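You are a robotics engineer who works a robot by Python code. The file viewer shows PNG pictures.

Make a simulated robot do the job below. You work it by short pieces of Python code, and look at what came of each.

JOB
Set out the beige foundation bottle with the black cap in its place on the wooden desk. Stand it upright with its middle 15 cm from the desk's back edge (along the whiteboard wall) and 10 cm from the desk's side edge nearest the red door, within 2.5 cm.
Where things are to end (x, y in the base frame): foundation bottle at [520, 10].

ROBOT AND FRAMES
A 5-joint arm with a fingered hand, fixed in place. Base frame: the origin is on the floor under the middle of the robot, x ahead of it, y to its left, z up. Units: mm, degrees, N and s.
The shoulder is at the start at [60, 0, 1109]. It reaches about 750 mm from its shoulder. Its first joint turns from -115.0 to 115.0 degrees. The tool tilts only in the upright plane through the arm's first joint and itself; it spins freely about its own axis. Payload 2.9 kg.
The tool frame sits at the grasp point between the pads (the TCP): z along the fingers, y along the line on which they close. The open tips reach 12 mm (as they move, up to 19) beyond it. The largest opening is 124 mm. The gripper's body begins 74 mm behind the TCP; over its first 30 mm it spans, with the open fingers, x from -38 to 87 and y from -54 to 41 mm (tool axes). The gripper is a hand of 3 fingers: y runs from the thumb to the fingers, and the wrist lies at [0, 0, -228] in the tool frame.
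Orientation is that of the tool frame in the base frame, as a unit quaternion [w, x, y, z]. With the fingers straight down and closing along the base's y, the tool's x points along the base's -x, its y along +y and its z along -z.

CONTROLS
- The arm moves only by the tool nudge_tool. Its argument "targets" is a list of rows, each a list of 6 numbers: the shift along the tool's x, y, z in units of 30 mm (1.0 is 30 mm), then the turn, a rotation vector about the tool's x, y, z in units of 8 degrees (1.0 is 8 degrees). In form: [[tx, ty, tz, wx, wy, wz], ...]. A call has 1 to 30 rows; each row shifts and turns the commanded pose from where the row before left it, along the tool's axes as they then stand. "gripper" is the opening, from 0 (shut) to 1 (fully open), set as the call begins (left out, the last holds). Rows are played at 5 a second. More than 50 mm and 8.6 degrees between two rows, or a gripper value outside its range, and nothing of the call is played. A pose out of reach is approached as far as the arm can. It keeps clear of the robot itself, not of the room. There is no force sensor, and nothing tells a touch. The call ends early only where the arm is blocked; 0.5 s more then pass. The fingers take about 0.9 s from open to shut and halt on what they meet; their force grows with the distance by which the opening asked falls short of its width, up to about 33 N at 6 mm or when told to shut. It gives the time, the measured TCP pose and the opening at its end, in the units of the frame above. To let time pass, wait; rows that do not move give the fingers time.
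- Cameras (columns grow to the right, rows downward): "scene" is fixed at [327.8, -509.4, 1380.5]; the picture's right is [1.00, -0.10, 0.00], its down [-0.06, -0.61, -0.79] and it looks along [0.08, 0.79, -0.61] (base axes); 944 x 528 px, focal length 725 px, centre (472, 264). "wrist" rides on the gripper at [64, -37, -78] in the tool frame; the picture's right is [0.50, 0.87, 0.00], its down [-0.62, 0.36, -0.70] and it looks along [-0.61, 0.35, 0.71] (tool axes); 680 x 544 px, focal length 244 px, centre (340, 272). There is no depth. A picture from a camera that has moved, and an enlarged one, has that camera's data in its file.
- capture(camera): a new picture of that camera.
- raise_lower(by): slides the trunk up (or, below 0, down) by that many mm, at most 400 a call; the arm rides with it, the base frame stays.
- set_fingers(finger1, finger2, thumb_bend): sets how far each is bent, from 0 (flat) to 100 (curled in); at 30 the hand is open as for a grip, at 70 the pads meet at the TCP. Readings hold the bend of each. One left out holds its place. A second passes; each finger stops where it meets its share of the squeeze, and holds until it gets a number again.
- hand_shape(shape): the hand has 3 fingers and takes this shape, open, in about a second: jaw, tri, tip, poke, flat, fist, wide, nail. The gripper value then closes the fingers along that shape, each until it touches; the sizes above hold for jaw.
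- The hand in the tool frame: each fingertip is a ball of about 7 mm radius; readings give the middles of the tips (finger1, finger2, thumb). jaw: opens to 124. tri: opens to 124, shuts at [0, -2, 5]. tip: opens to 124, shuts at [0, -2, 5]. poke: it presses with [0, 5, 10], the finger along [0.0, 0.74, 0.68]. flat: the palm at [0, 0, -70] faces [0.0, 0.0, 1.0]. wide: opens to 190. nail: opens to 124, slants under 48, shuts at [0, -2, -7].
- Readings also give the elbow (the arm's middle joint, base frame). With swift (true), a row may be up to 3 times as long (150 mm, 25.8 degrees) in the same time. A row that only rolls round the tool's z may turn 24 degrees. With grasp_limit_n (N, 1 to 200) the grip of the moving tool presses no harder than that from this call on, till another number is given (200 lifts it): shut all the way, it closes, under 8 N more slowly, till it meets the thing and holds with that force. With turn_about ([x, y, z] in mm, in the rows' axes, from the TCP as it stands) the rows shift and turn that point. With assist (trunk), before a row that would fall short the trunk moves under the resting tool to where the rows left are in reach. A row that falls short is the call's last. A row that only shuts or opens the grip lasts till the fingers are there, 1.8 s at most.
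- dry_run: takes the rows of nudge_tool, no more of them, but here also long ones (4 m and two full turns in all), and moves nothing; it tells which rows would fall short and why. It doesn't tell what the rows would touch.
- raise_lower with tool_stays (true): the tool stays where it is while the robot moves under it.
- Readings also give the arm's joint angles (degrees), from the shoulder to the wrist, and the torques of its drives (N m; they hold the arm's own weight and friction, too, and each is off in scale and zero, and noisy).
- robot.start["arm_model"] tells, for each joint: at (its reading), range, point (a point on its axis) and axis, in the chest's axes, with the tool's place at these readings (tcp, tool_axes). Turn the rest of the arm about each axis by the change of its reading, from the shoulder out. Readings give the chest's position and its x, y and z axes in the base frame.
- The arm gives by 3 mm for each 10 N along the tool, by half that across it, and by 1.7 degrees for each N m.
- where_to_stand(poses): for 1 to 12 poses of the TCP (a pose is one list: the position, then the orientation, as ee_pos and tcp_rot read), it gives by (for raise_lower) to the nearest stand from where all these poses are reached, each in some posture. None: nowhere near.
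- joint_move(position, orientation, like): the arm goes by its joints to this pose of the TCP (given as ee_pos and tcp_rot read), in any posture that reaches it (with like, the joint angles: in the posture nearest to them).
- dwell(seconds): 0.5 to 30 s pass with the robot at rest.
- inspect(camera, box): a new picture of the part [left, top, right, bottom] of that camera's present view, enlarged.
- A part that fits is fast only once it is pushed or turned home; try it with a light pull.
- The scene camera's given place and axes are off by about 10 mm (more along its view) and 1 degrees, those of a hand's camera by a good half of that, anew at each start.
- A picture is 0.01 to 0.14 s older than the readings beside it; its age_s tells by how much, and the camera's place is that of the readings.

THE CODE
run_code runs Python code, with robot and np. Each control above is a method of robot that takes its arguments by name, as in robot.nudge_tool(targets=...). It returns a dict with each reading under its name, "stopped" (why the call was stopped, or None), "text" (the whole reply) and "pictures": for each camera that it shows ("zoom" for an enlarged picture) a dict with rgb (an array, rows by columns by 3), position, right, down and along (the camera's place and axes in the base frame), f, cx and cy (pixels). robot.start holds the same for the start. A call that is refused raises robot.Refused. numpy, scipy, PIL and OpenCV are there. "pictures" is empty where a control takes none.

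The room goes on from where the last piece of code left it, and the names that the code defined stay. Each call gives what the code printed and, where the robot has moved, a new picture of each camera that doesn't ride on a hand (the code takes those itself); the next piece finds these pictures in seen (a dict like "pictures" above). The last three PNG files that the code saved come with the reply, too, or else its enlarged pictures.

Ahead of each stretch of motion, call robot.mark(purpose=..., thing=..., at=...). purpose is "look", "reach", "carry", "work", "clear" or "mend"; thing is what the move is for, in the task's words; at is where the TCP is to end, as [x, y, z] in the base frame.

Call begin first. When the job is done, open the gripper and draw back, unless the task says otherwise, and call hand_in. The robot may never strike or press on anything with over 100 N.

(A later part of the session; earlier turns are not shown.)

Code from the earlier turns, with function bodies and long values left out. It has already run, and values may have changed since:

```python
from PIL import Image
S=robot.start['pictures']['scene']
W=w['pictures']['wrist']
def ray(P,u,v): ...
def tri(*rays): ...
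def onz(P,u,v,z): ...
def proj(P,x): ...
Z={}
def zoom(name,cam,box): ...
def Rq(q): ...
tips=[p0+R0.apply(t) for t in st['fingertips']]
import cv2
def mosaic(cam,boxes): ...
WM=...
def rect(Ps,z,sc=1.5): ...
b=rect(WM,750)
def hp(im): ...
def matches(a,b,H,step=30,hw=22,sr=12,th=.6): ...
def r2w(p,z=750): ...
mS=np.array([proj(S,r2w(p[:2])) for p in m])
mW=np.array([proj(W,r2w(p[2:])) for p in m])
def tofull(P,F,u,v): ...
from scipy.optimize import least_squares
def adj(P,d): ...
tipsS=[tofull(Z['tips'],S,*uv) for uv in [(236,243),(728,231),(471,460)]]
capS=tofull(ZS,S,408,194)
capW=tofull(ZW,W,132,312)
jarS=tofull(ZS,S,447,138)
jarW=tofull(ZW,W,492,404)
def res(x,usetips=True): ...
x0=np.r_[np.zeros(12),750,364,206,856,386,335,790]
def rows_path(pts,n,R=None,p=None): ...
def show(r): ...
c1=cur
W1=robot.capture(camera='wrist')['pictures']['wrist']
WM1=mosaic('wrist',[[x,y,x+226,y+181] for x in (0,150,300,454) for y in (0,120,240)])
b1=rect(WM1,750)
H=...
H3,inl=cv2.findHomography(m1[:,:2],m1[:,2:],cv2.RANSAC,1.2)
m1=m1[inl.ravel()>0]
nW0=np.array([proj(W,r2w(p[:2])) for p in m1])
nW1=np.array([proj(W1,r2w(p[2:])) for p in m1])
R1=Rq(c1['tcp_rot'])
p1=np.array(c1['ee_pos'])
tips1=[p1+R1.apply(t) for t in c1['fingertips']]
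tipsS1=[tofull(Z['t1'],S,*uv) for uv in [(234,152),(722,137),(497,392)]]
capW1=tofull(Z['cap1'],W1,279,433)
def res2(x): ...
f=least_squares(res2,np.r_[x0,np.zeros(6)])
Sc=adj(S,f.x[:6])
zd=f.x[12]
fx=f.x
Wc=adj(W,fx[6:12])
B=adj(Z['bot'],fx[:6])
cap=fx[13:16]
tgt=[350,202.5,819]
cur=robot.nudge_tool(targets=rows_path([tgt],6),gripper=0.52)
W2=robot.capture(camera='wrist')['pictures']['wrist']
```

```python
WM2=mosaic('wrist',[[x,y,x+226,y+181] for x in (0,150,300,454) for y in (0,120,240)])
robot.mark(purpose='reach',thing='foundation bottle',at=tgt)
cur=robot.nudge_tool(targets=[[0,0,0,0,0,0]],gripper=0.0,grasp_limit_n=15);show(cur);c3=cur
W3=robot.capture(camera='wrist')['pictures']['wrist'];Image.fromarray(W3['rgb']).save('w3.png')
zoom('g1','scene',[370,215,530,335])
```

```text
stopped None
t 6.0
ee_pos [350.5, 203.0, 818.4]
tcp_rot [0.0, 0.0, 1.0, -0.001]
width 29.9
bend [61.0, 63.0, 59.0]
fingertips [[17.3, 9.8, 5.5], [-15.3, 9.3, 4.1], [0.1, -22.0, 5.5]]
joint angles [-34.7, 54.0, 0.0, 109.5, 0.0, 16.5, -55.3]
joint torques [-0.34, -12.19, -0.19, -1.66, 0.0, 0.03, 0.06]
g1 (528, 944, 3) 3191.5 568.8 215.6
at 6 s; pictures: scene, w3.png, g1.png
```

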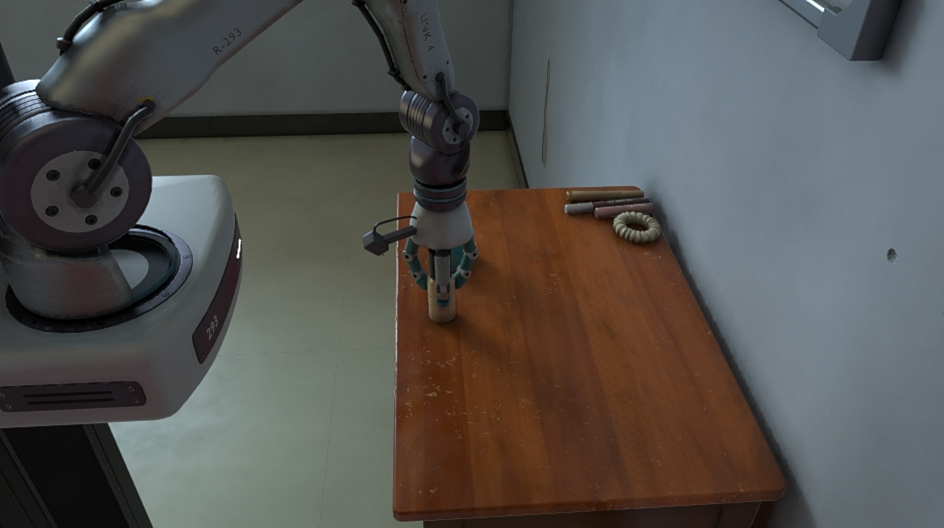

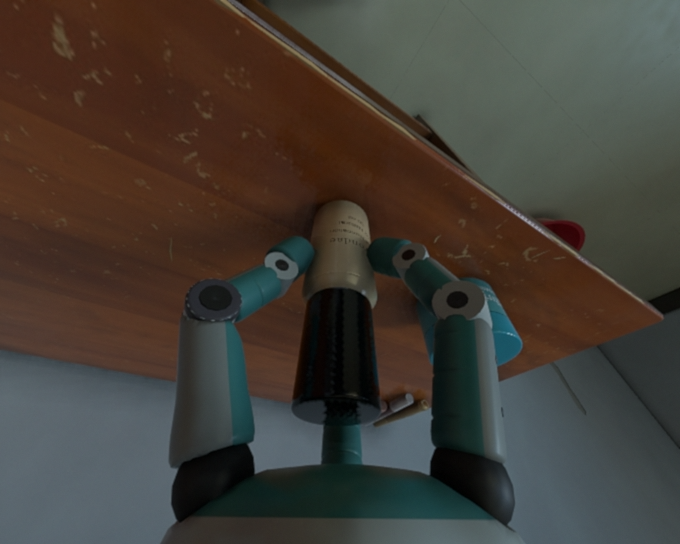

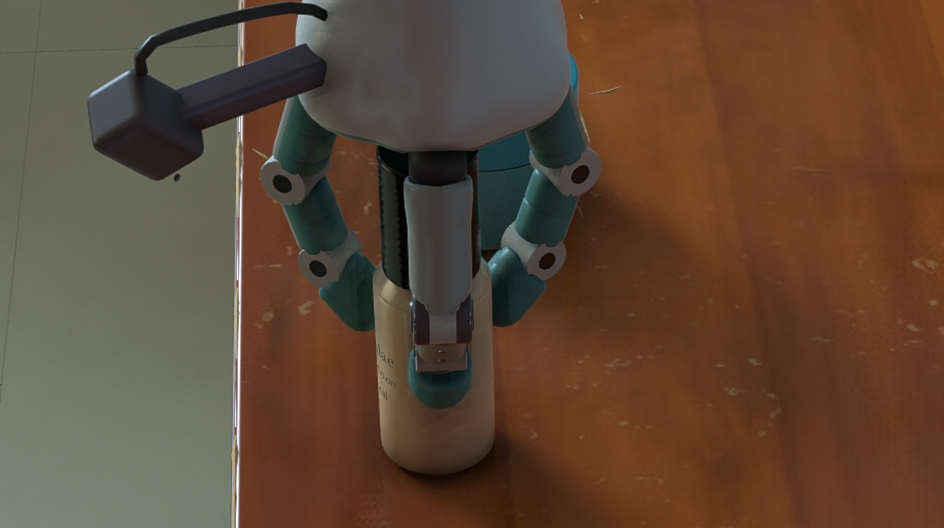

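```python
tgt=[524,16,833]
rows=rows_path([[350.5,203,900],[400,150,865],[524,16,890],tgt],15)
print(np.round(np.array(rows)[:,:3]*30,1))
d=robot.dry_run(targets=rows);print(d['text'])
assert 'every row is in reach' in d['text']
robot.mark(purpose='carry',thing='foundation bottle',at=tgt)
cur=robot.nudge_tool(targets=rows);show(cur);c4=cur
W4=robot.capture(camera='wrist')['pictures']['wrist'];Image.fromarray(W4['rgb']).save('w4.png')
WM4=mosaic('wrist',[[x,y,x+226,y+181] for x in (0,150,300,454) for y in (0,120,240)])
zoom('g2','scene',[530,310,710,450])
```

```text
[[ -0.   -0.   -3.3]
 [ -0.6  -0.6  -9.7]
 [ -3.1  -3.3 -15.1]
 [ -9.7 -10.5 -15.2]
 [-16.3 -17.6  -8.7]
 [-19.5 -21.   -3.6]
 [-21.1 -22.7  -0.9]
 [-21.5 -23.2   0.8]
 [-21.  -22.7   2.2]
 [-19.5 -21.    3.7]
 [-17.  -18.4   5.4]
 [-13.4 -14.4   7.8]
 [ -8.2  -8.8  10.1]
 [ -2.5  -2.7   9. ]
 [ -0.2  -0.2   3.3]]
every row is in reach
fingertips at the last pose, as now bent (base frame): [[507.0, 26.0, 828.0], [540.0, 25.0, 829.0], [524.0, -6.0, 828.0]]
stopped None
t 9.5
ee_pos [523.3, 15.8, 832.3]
tcp_rot [-0.001, 0.0, 1.0, -0.001]
width 30.0
bend [62.0, 63.0, 60.0]
fingertips [[17.3, 9.8, 5.5], [-15.3, 9.3, 4.1], [-0.2, -21.4, 3.6]]
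joint angles [-1.8, 65.6, 0.0, 70.0, 0.0, 44.4, -88.2]
joint torques [-0.31, -15.14, -0.15, -2.98, -0.02, -0.04, 0.04]
g2 (528, 944, 3) 2735.5 -86.2 -173.5
at 9 s; pictures: scene, w4.png, g2.png
```

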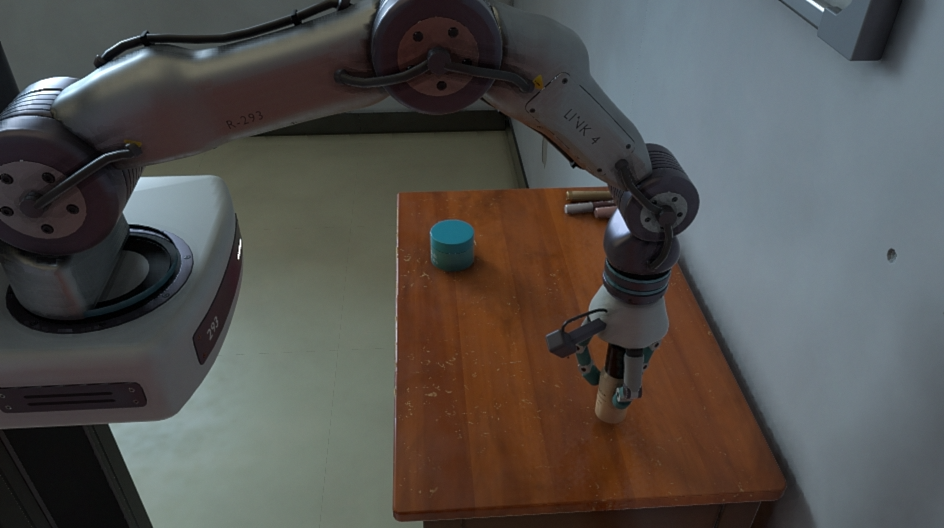

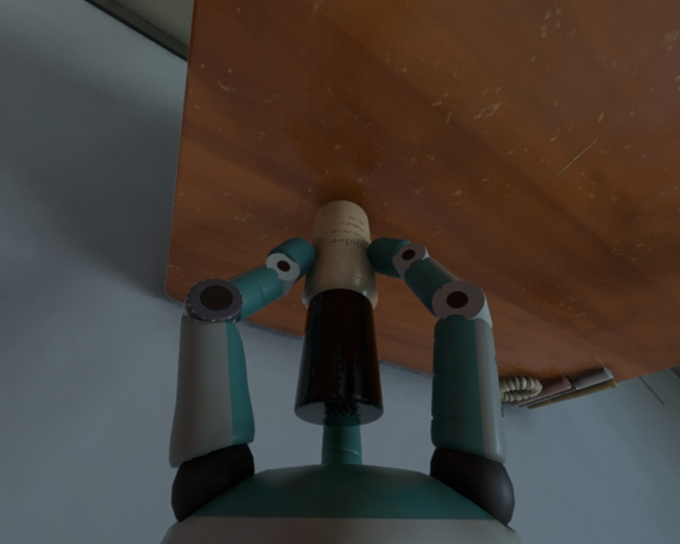

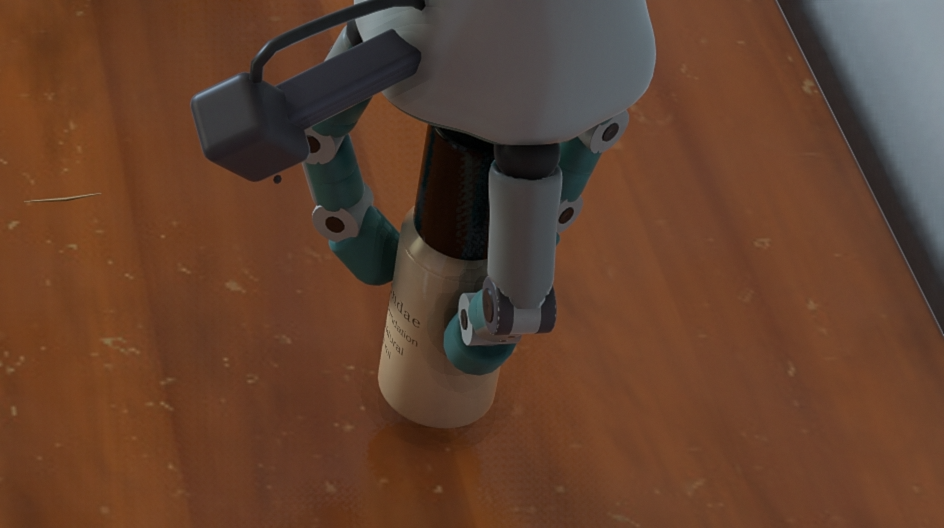

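```python
def adjall(Ps,d): return [adj(P,d) for P in Ps]
dW=fx[6:12]
r0=rect(adjall(WM,dW),zd);r2_=rect(adjall(WM2,dW),zd);r4=rect(adjall(WM4,dW),zd)
I=np.eye(3)
views=[(W,None)]
pairs=[]
for Wk,rk in((W2,r2_),(W4,r4)):
    mm=matches(r0,rk,I,step=20,sr=14,th=.55)
    Hk,inl=cv2.findHomography(mm[:,:2],mm[:,2:],cv2.RANSAC,1.2);mm=mm[inl.ravel()>0]
    print(len(mm),mm.min(0),mm.max(0),(mm[:,2:]-mm[:,:2]).mean(0))
    pairs.append((Wk,np.array([proj(adj(W,dW),r2w(p[:2],zd)) for p in mm]),np.array([proj(adj(Wk,dW),r2w(p[2:],zd)) for p in mm])))
def res3(x):
    r=[res2(x[:25])];w0=adj(W,x[6:12])
    for k,(Wk,u0,uk) in enumerate(pairs):
        e=x[25+6*k:31+6*k];wk=adj(Wk,x[6:12]+e)
        r+= [e[:3]/.7,e[3:]/.15,np.concatenate([(proj(w0,onz(wk,*q,x[12]))-p)/.6 for p,q in zip(u0,uk)])]
    return np.concatenate(r)
g=least_squares(res3,np.r_[fx,np.zeros(12)]);gx=g.x
print(np.round(gx,2),g.cost);print(np.round(np.sqrt(np.diag(np.linalg.inv(g.jac.T@g.jac))),2))
zd2=gx[12];Wc=adj(W,gx[6:12]);Sc=adj(S,gx[:6])
for p in [(55,41),(671,44),(667,967)]: print(onz(Wc,*proj(W,r2w(p)),zd2))
r4=rect(adjall(WM4,gx[6:12]+gx[31:37]),zd2)
Image.fromarray(np.clip(r4*1.6,0,255).astype('u1')).save('r4.png')
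```

```text
98 [ 56.         116.          57.26240376 114.22063854] [576.         836.         573.82919529 832.65847689] [-0.31504534 -1.20942212]
115 [216.         236.         216.09004477 236.76159632] [576.         916.         575.48309788 916.67292717] [0.18428361 1.12813219]
[  2.29  17.19  -5.2    0.72  -0.73   1.33 -10.32  -3.05  -0.87  -0.24
  -0.37  -0.08 767.48 349.82 203.45 872.56 369.59 322.78 813.91  -0.12
  -0.53  -0.54  -0.05  -0.03   0.05  -0.66  -0.11  -0.06  -0.13  -0.1
  -0.03   0.06   0.06   0.09  -0.04  -0.06  -0.06] 31.0733265664979
[1.95 3.79 2.56 0.05 0.06 0.13 0.75 3.79 2.44 0.04 0.05 0.12 2.51 0.8
 3.81 2.52 0.93 3.96 2.66 0.18 0.19 0.2  0.02 0.03 0.01 0.23 0.26 0.36
 0.04 0.05 0.03 0.61 0.61 0.42 0.05 0.07 0.05]
[293.45730443 506.83132681 767.48426105]
[682.53742636 507.21744452 767.48426105]
[683.05152168 -76.88458287 767.48426105]
at 9 s; pictures: r4.png
```

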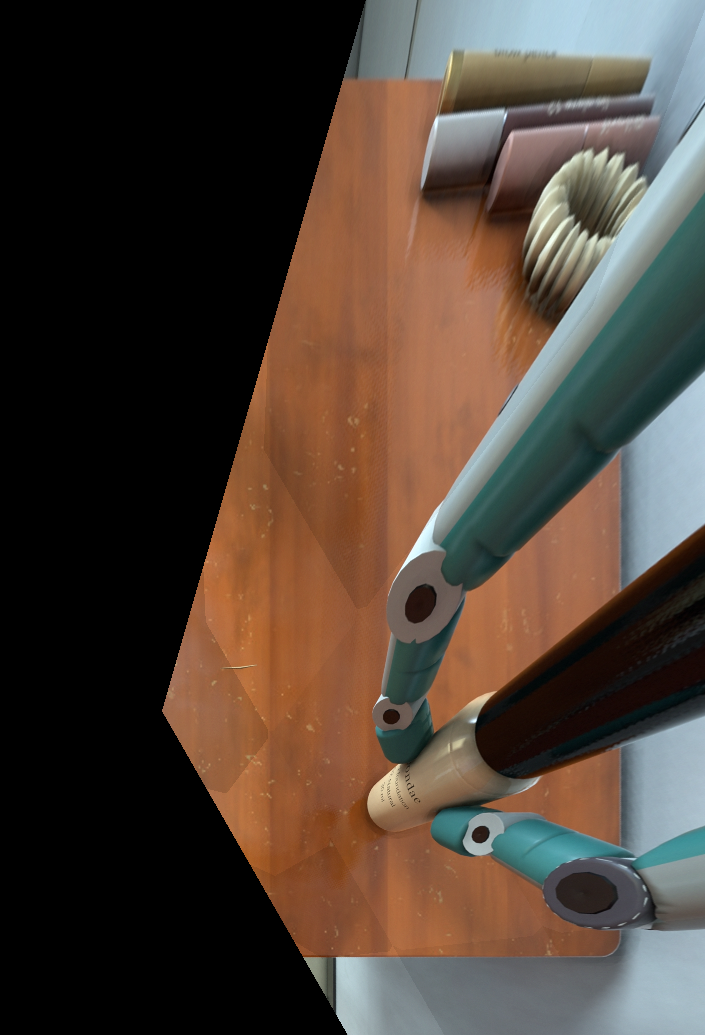

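```python
tgt=[526,16,817.8]
robot.mark(purpose='carry',thing='foundation bottle',at=tgt)
cur=robot.nudge_tool(targets=rows_path([[526,16,826],tgt],4));show(cur);c5=cur
W5=robot.capture(camera='wrist')['pictures']['wrist'];Image.fromarray(W5['rgb']).save('w5.png')
zoom('g3','scene',[550,350,680,450])
```

```text
stopped None
t 10.8
ee_pos [526.8, 16.4, 818.6]
tcp_rot [-0.001, 0.0, 1.0, -0.001]
width 29.9
bend [62.0, 62.0, 60.0]
fingertips [[17.3, 9.8, 5.5], [-15.3, 9.3, 4.1], [0.8, -20.9, 4.2]]
joint angles [-1.8, 68.3, 0.0, 67.7, 0.0, 44.0, -88.1]
joint torques [-0.41, -15.04, -0.13, -3.29, 0.01, -0.05, 0.07]
g3 (528, 944, 3) 3829.8 -283.0 -454.1
at 11 s; pictures: scene, w5.png, g3.png
```

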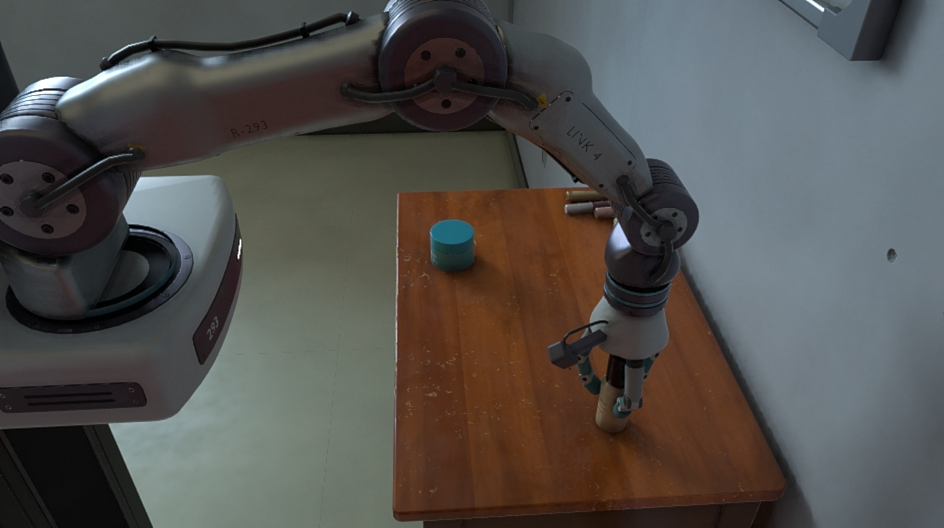

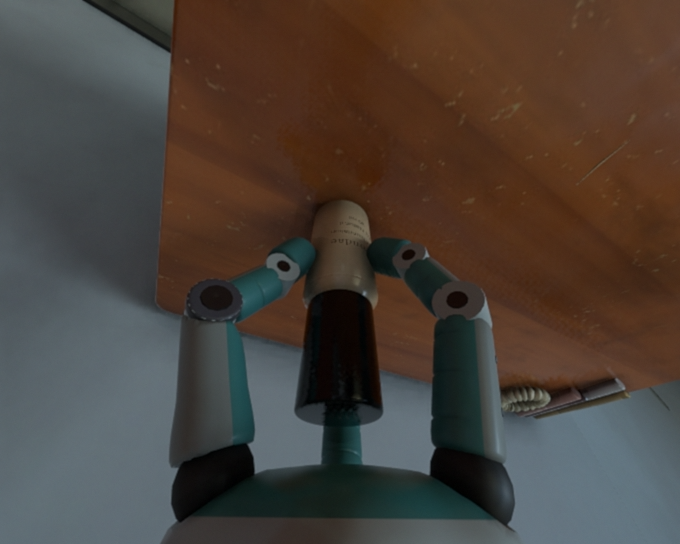

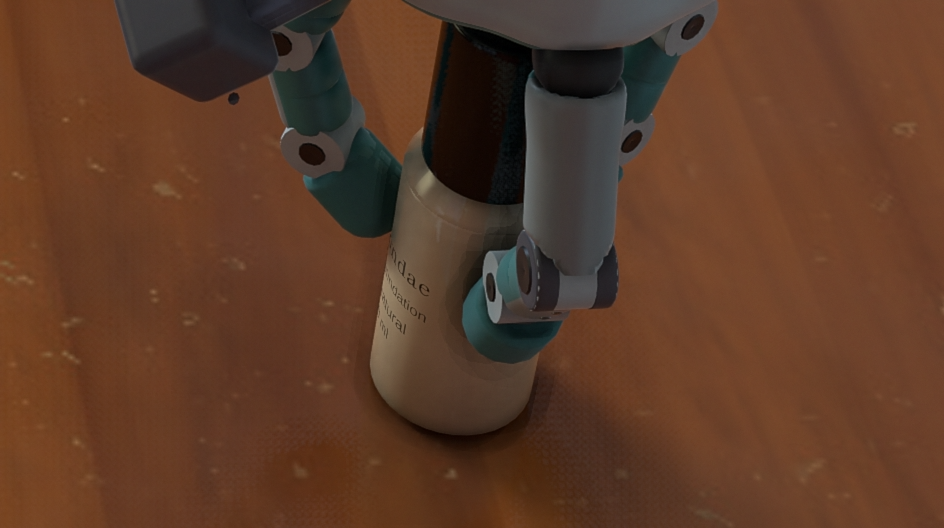

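```python
robot.mark(purpose='carry',thing='foundation bottle',at=[526.8,16.4,817.6])
cur=robot.nudge_tool(targets=[[0,0,1/30,0,0,0]]);show(cur)
robot.mark(purpose='clear',thing='foundation bottle',at=[526.8,16.4,817.6])
cur=robot.nudge_tool(targets=[[0,0,0,0,0,0]],gripper=0.65);show(cur)
W6=robot.capture(camera='wrist')['pictures']['wrist'];Image.fromarray(W6['rgb']).save('w6.png')
zoom('g4','scene',[550,350,680,450])
```

```text
stopped None
t 11.5
ee_pos [526.8, 16.4, 818.5]
tcp_rot [0.0, 0.0, 1.0, -0.001]
width 29.9
bend [62.0, 62.0, 60.0]
fingertips [[17.3, 9.8, 5.5], [-15.3, 9.3, 4.1], [0.8, -20.9, 4.2]]
joint angles [-1.8, 68.3, 0.0, 67.7, 0.0, 43.9, -88.2]
joint torques [-0.24, -13.47, -0.25, -2.81, 0.02, 0.22, 0.05]
stopped None
t 12.6
ee_pos [527.3, 15.6, 817.4]
tcp_rot [0.0, 0.0, 1.0, -0.001]
width 78.9
bend [44.0, 44.0, 45.0]
fingertips [[40.0, 22.5, 4.6], [-39.5, 23.0, 4.6], [0.0, -46.4, 5.3]]
joint angles [-1.8, 68.4, 0.0, 67.8, 0.0, 43.8, -88.2]
joint torques [-0.36, -14.34, -0.21, -3.2, 0.0, 0.04, 0.07]
g4 (528, 944, 3) 3829.8 -283.0 -454.1
at 13 s; pictures: scene, w6.png, g4.png
```

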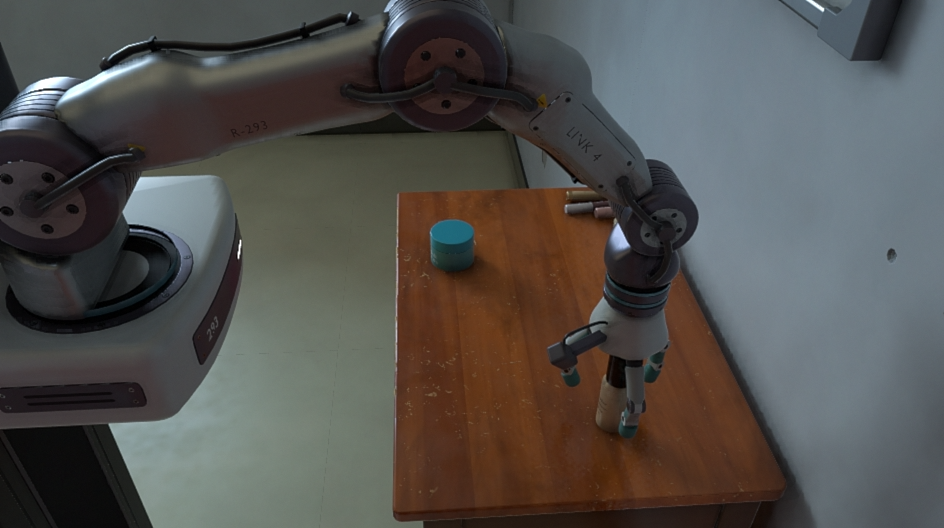

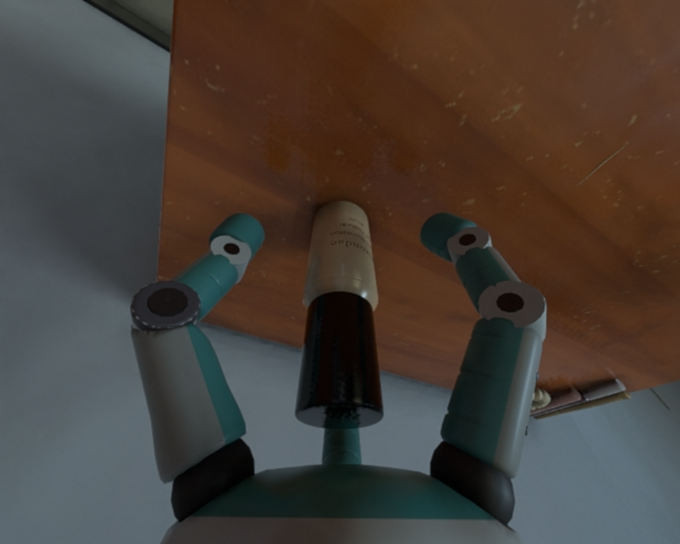

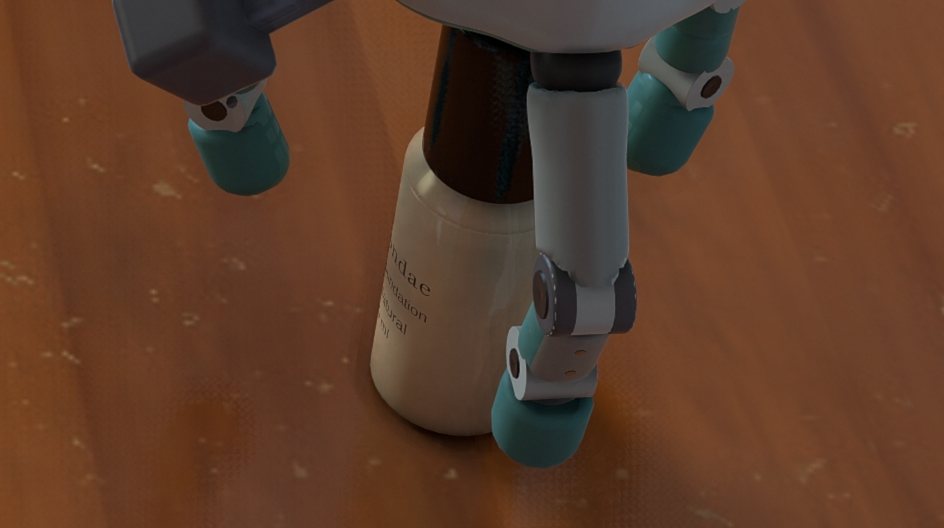

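```python
tgt=[450,16,960]
rows=rows_path([[527.3,15.6,920],[527.3,15.6,950],tgt],9)
d=robot.dry_run(targets=rows);print(d['text']);assert 'every row is in reach' in d['text']
robot.mark(purpose='clear',thing='foundation bottle',at=tgt)
cur=robot.nudge_tool(targets=rows,gripper=1.0);show(cur)
W7=robot.capture(camera='wrist')['pictures']['wrist'];Image.fromarray(W7['rgb']).save('w7.png')
zoom('fin','scene',[540,330,700,450])
F=adj(Z['fin'],gx[:6])
im=Z['fin']['rgb'].copy()
for z,rr in((zd2+1,16),(872.6,13.5)):
    for t in np.linspace(0,2*np.pi,24,endpoint=False):
        u=proj(F,[526.5+rr*np.cos(t),16+rr*np.sin(t),z]);cv2.circle(im,(int(u[0]),int(u[1])),1,(0,255,0),-1)
Image.fromarray(im).save('fin_o.png')
```

```text
every row is in reach
fingertips at the last pose, as now bent (base frame): [[409.0, 39.0, 955.0], [489.0, 39.0, 955.0], [449.0, -31.0, 955.0]]
stopped None
t 14.8
ee_pos [448.4, 16.8, 960.4]
tcp_rot [0.001, 0.0, 1.0, -0.001]
width 123.4
bend [30.0, 30.0, 30.0]
fingertips [[60.2, 33.7, 5.0], [-59.3, 34.8, 5.6], [-0.1, -68.9, 5.1]]
joint angles [-2.2, 37.1, 0.0, 97.2, 0.0, 45.6, -87.7]
joint torques [-0.13, -10.76, -0.22, -3.43, -0.02, 0.09, 0.04]
fin (528, 944, 3) 3191.5 -179.2 -290.4
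at 15 s; pictures: scene, w7.png, fin.png, fin_o.png
```

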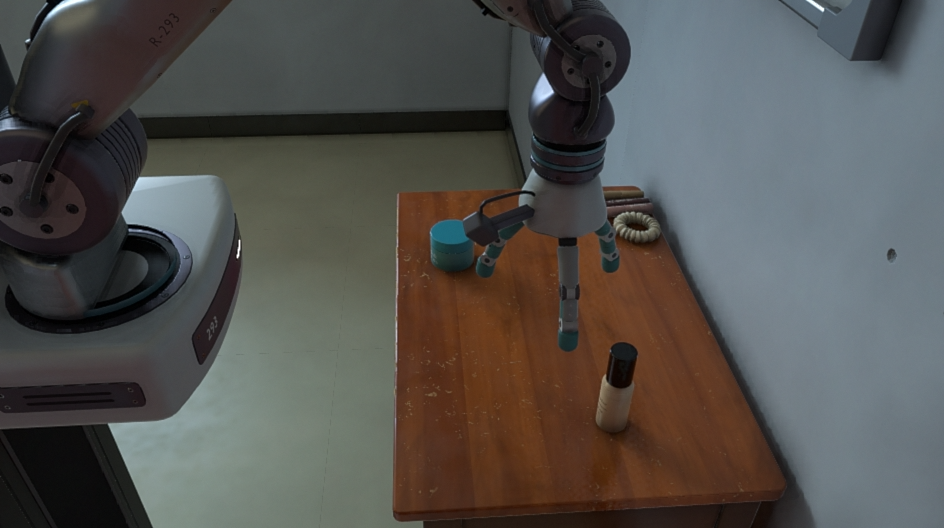

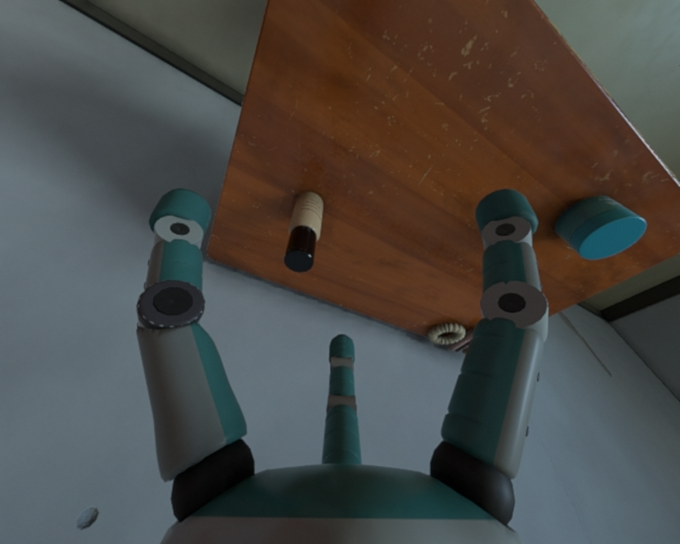

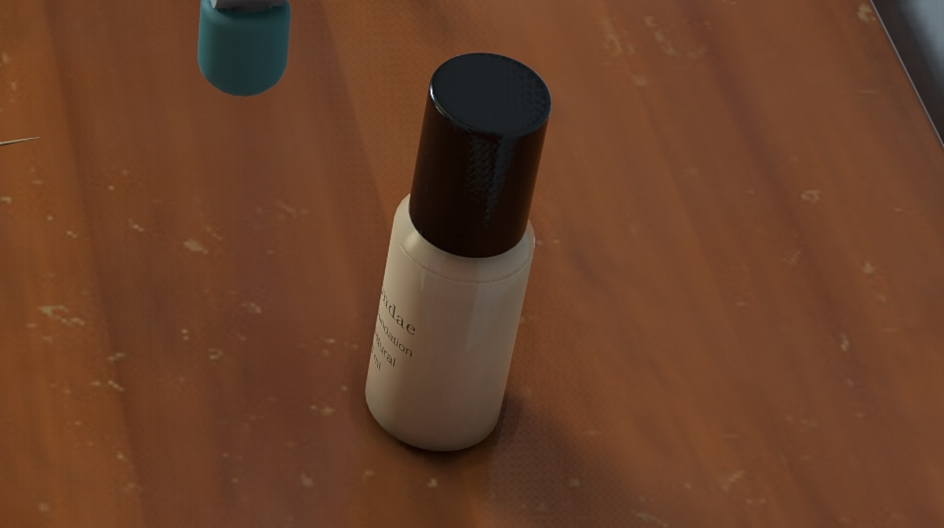

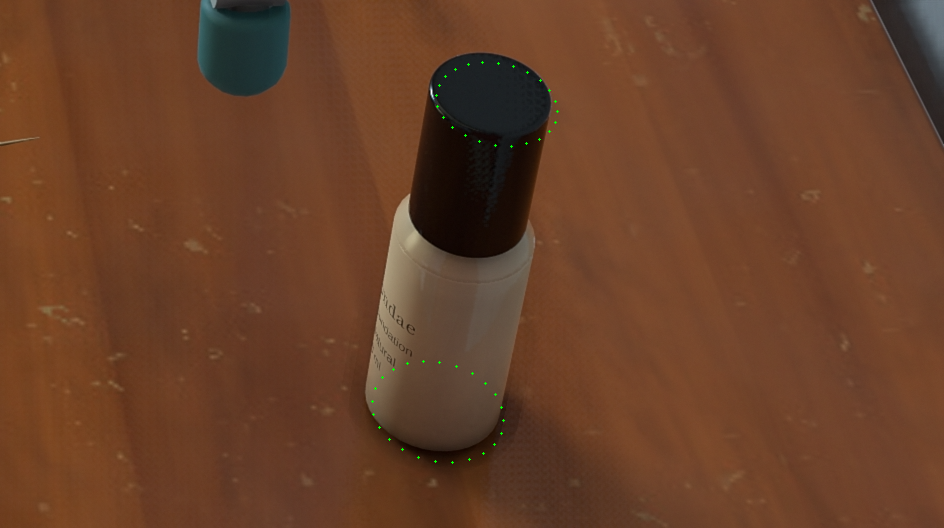

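Request:
hand_in()

```text
Handed in.
```

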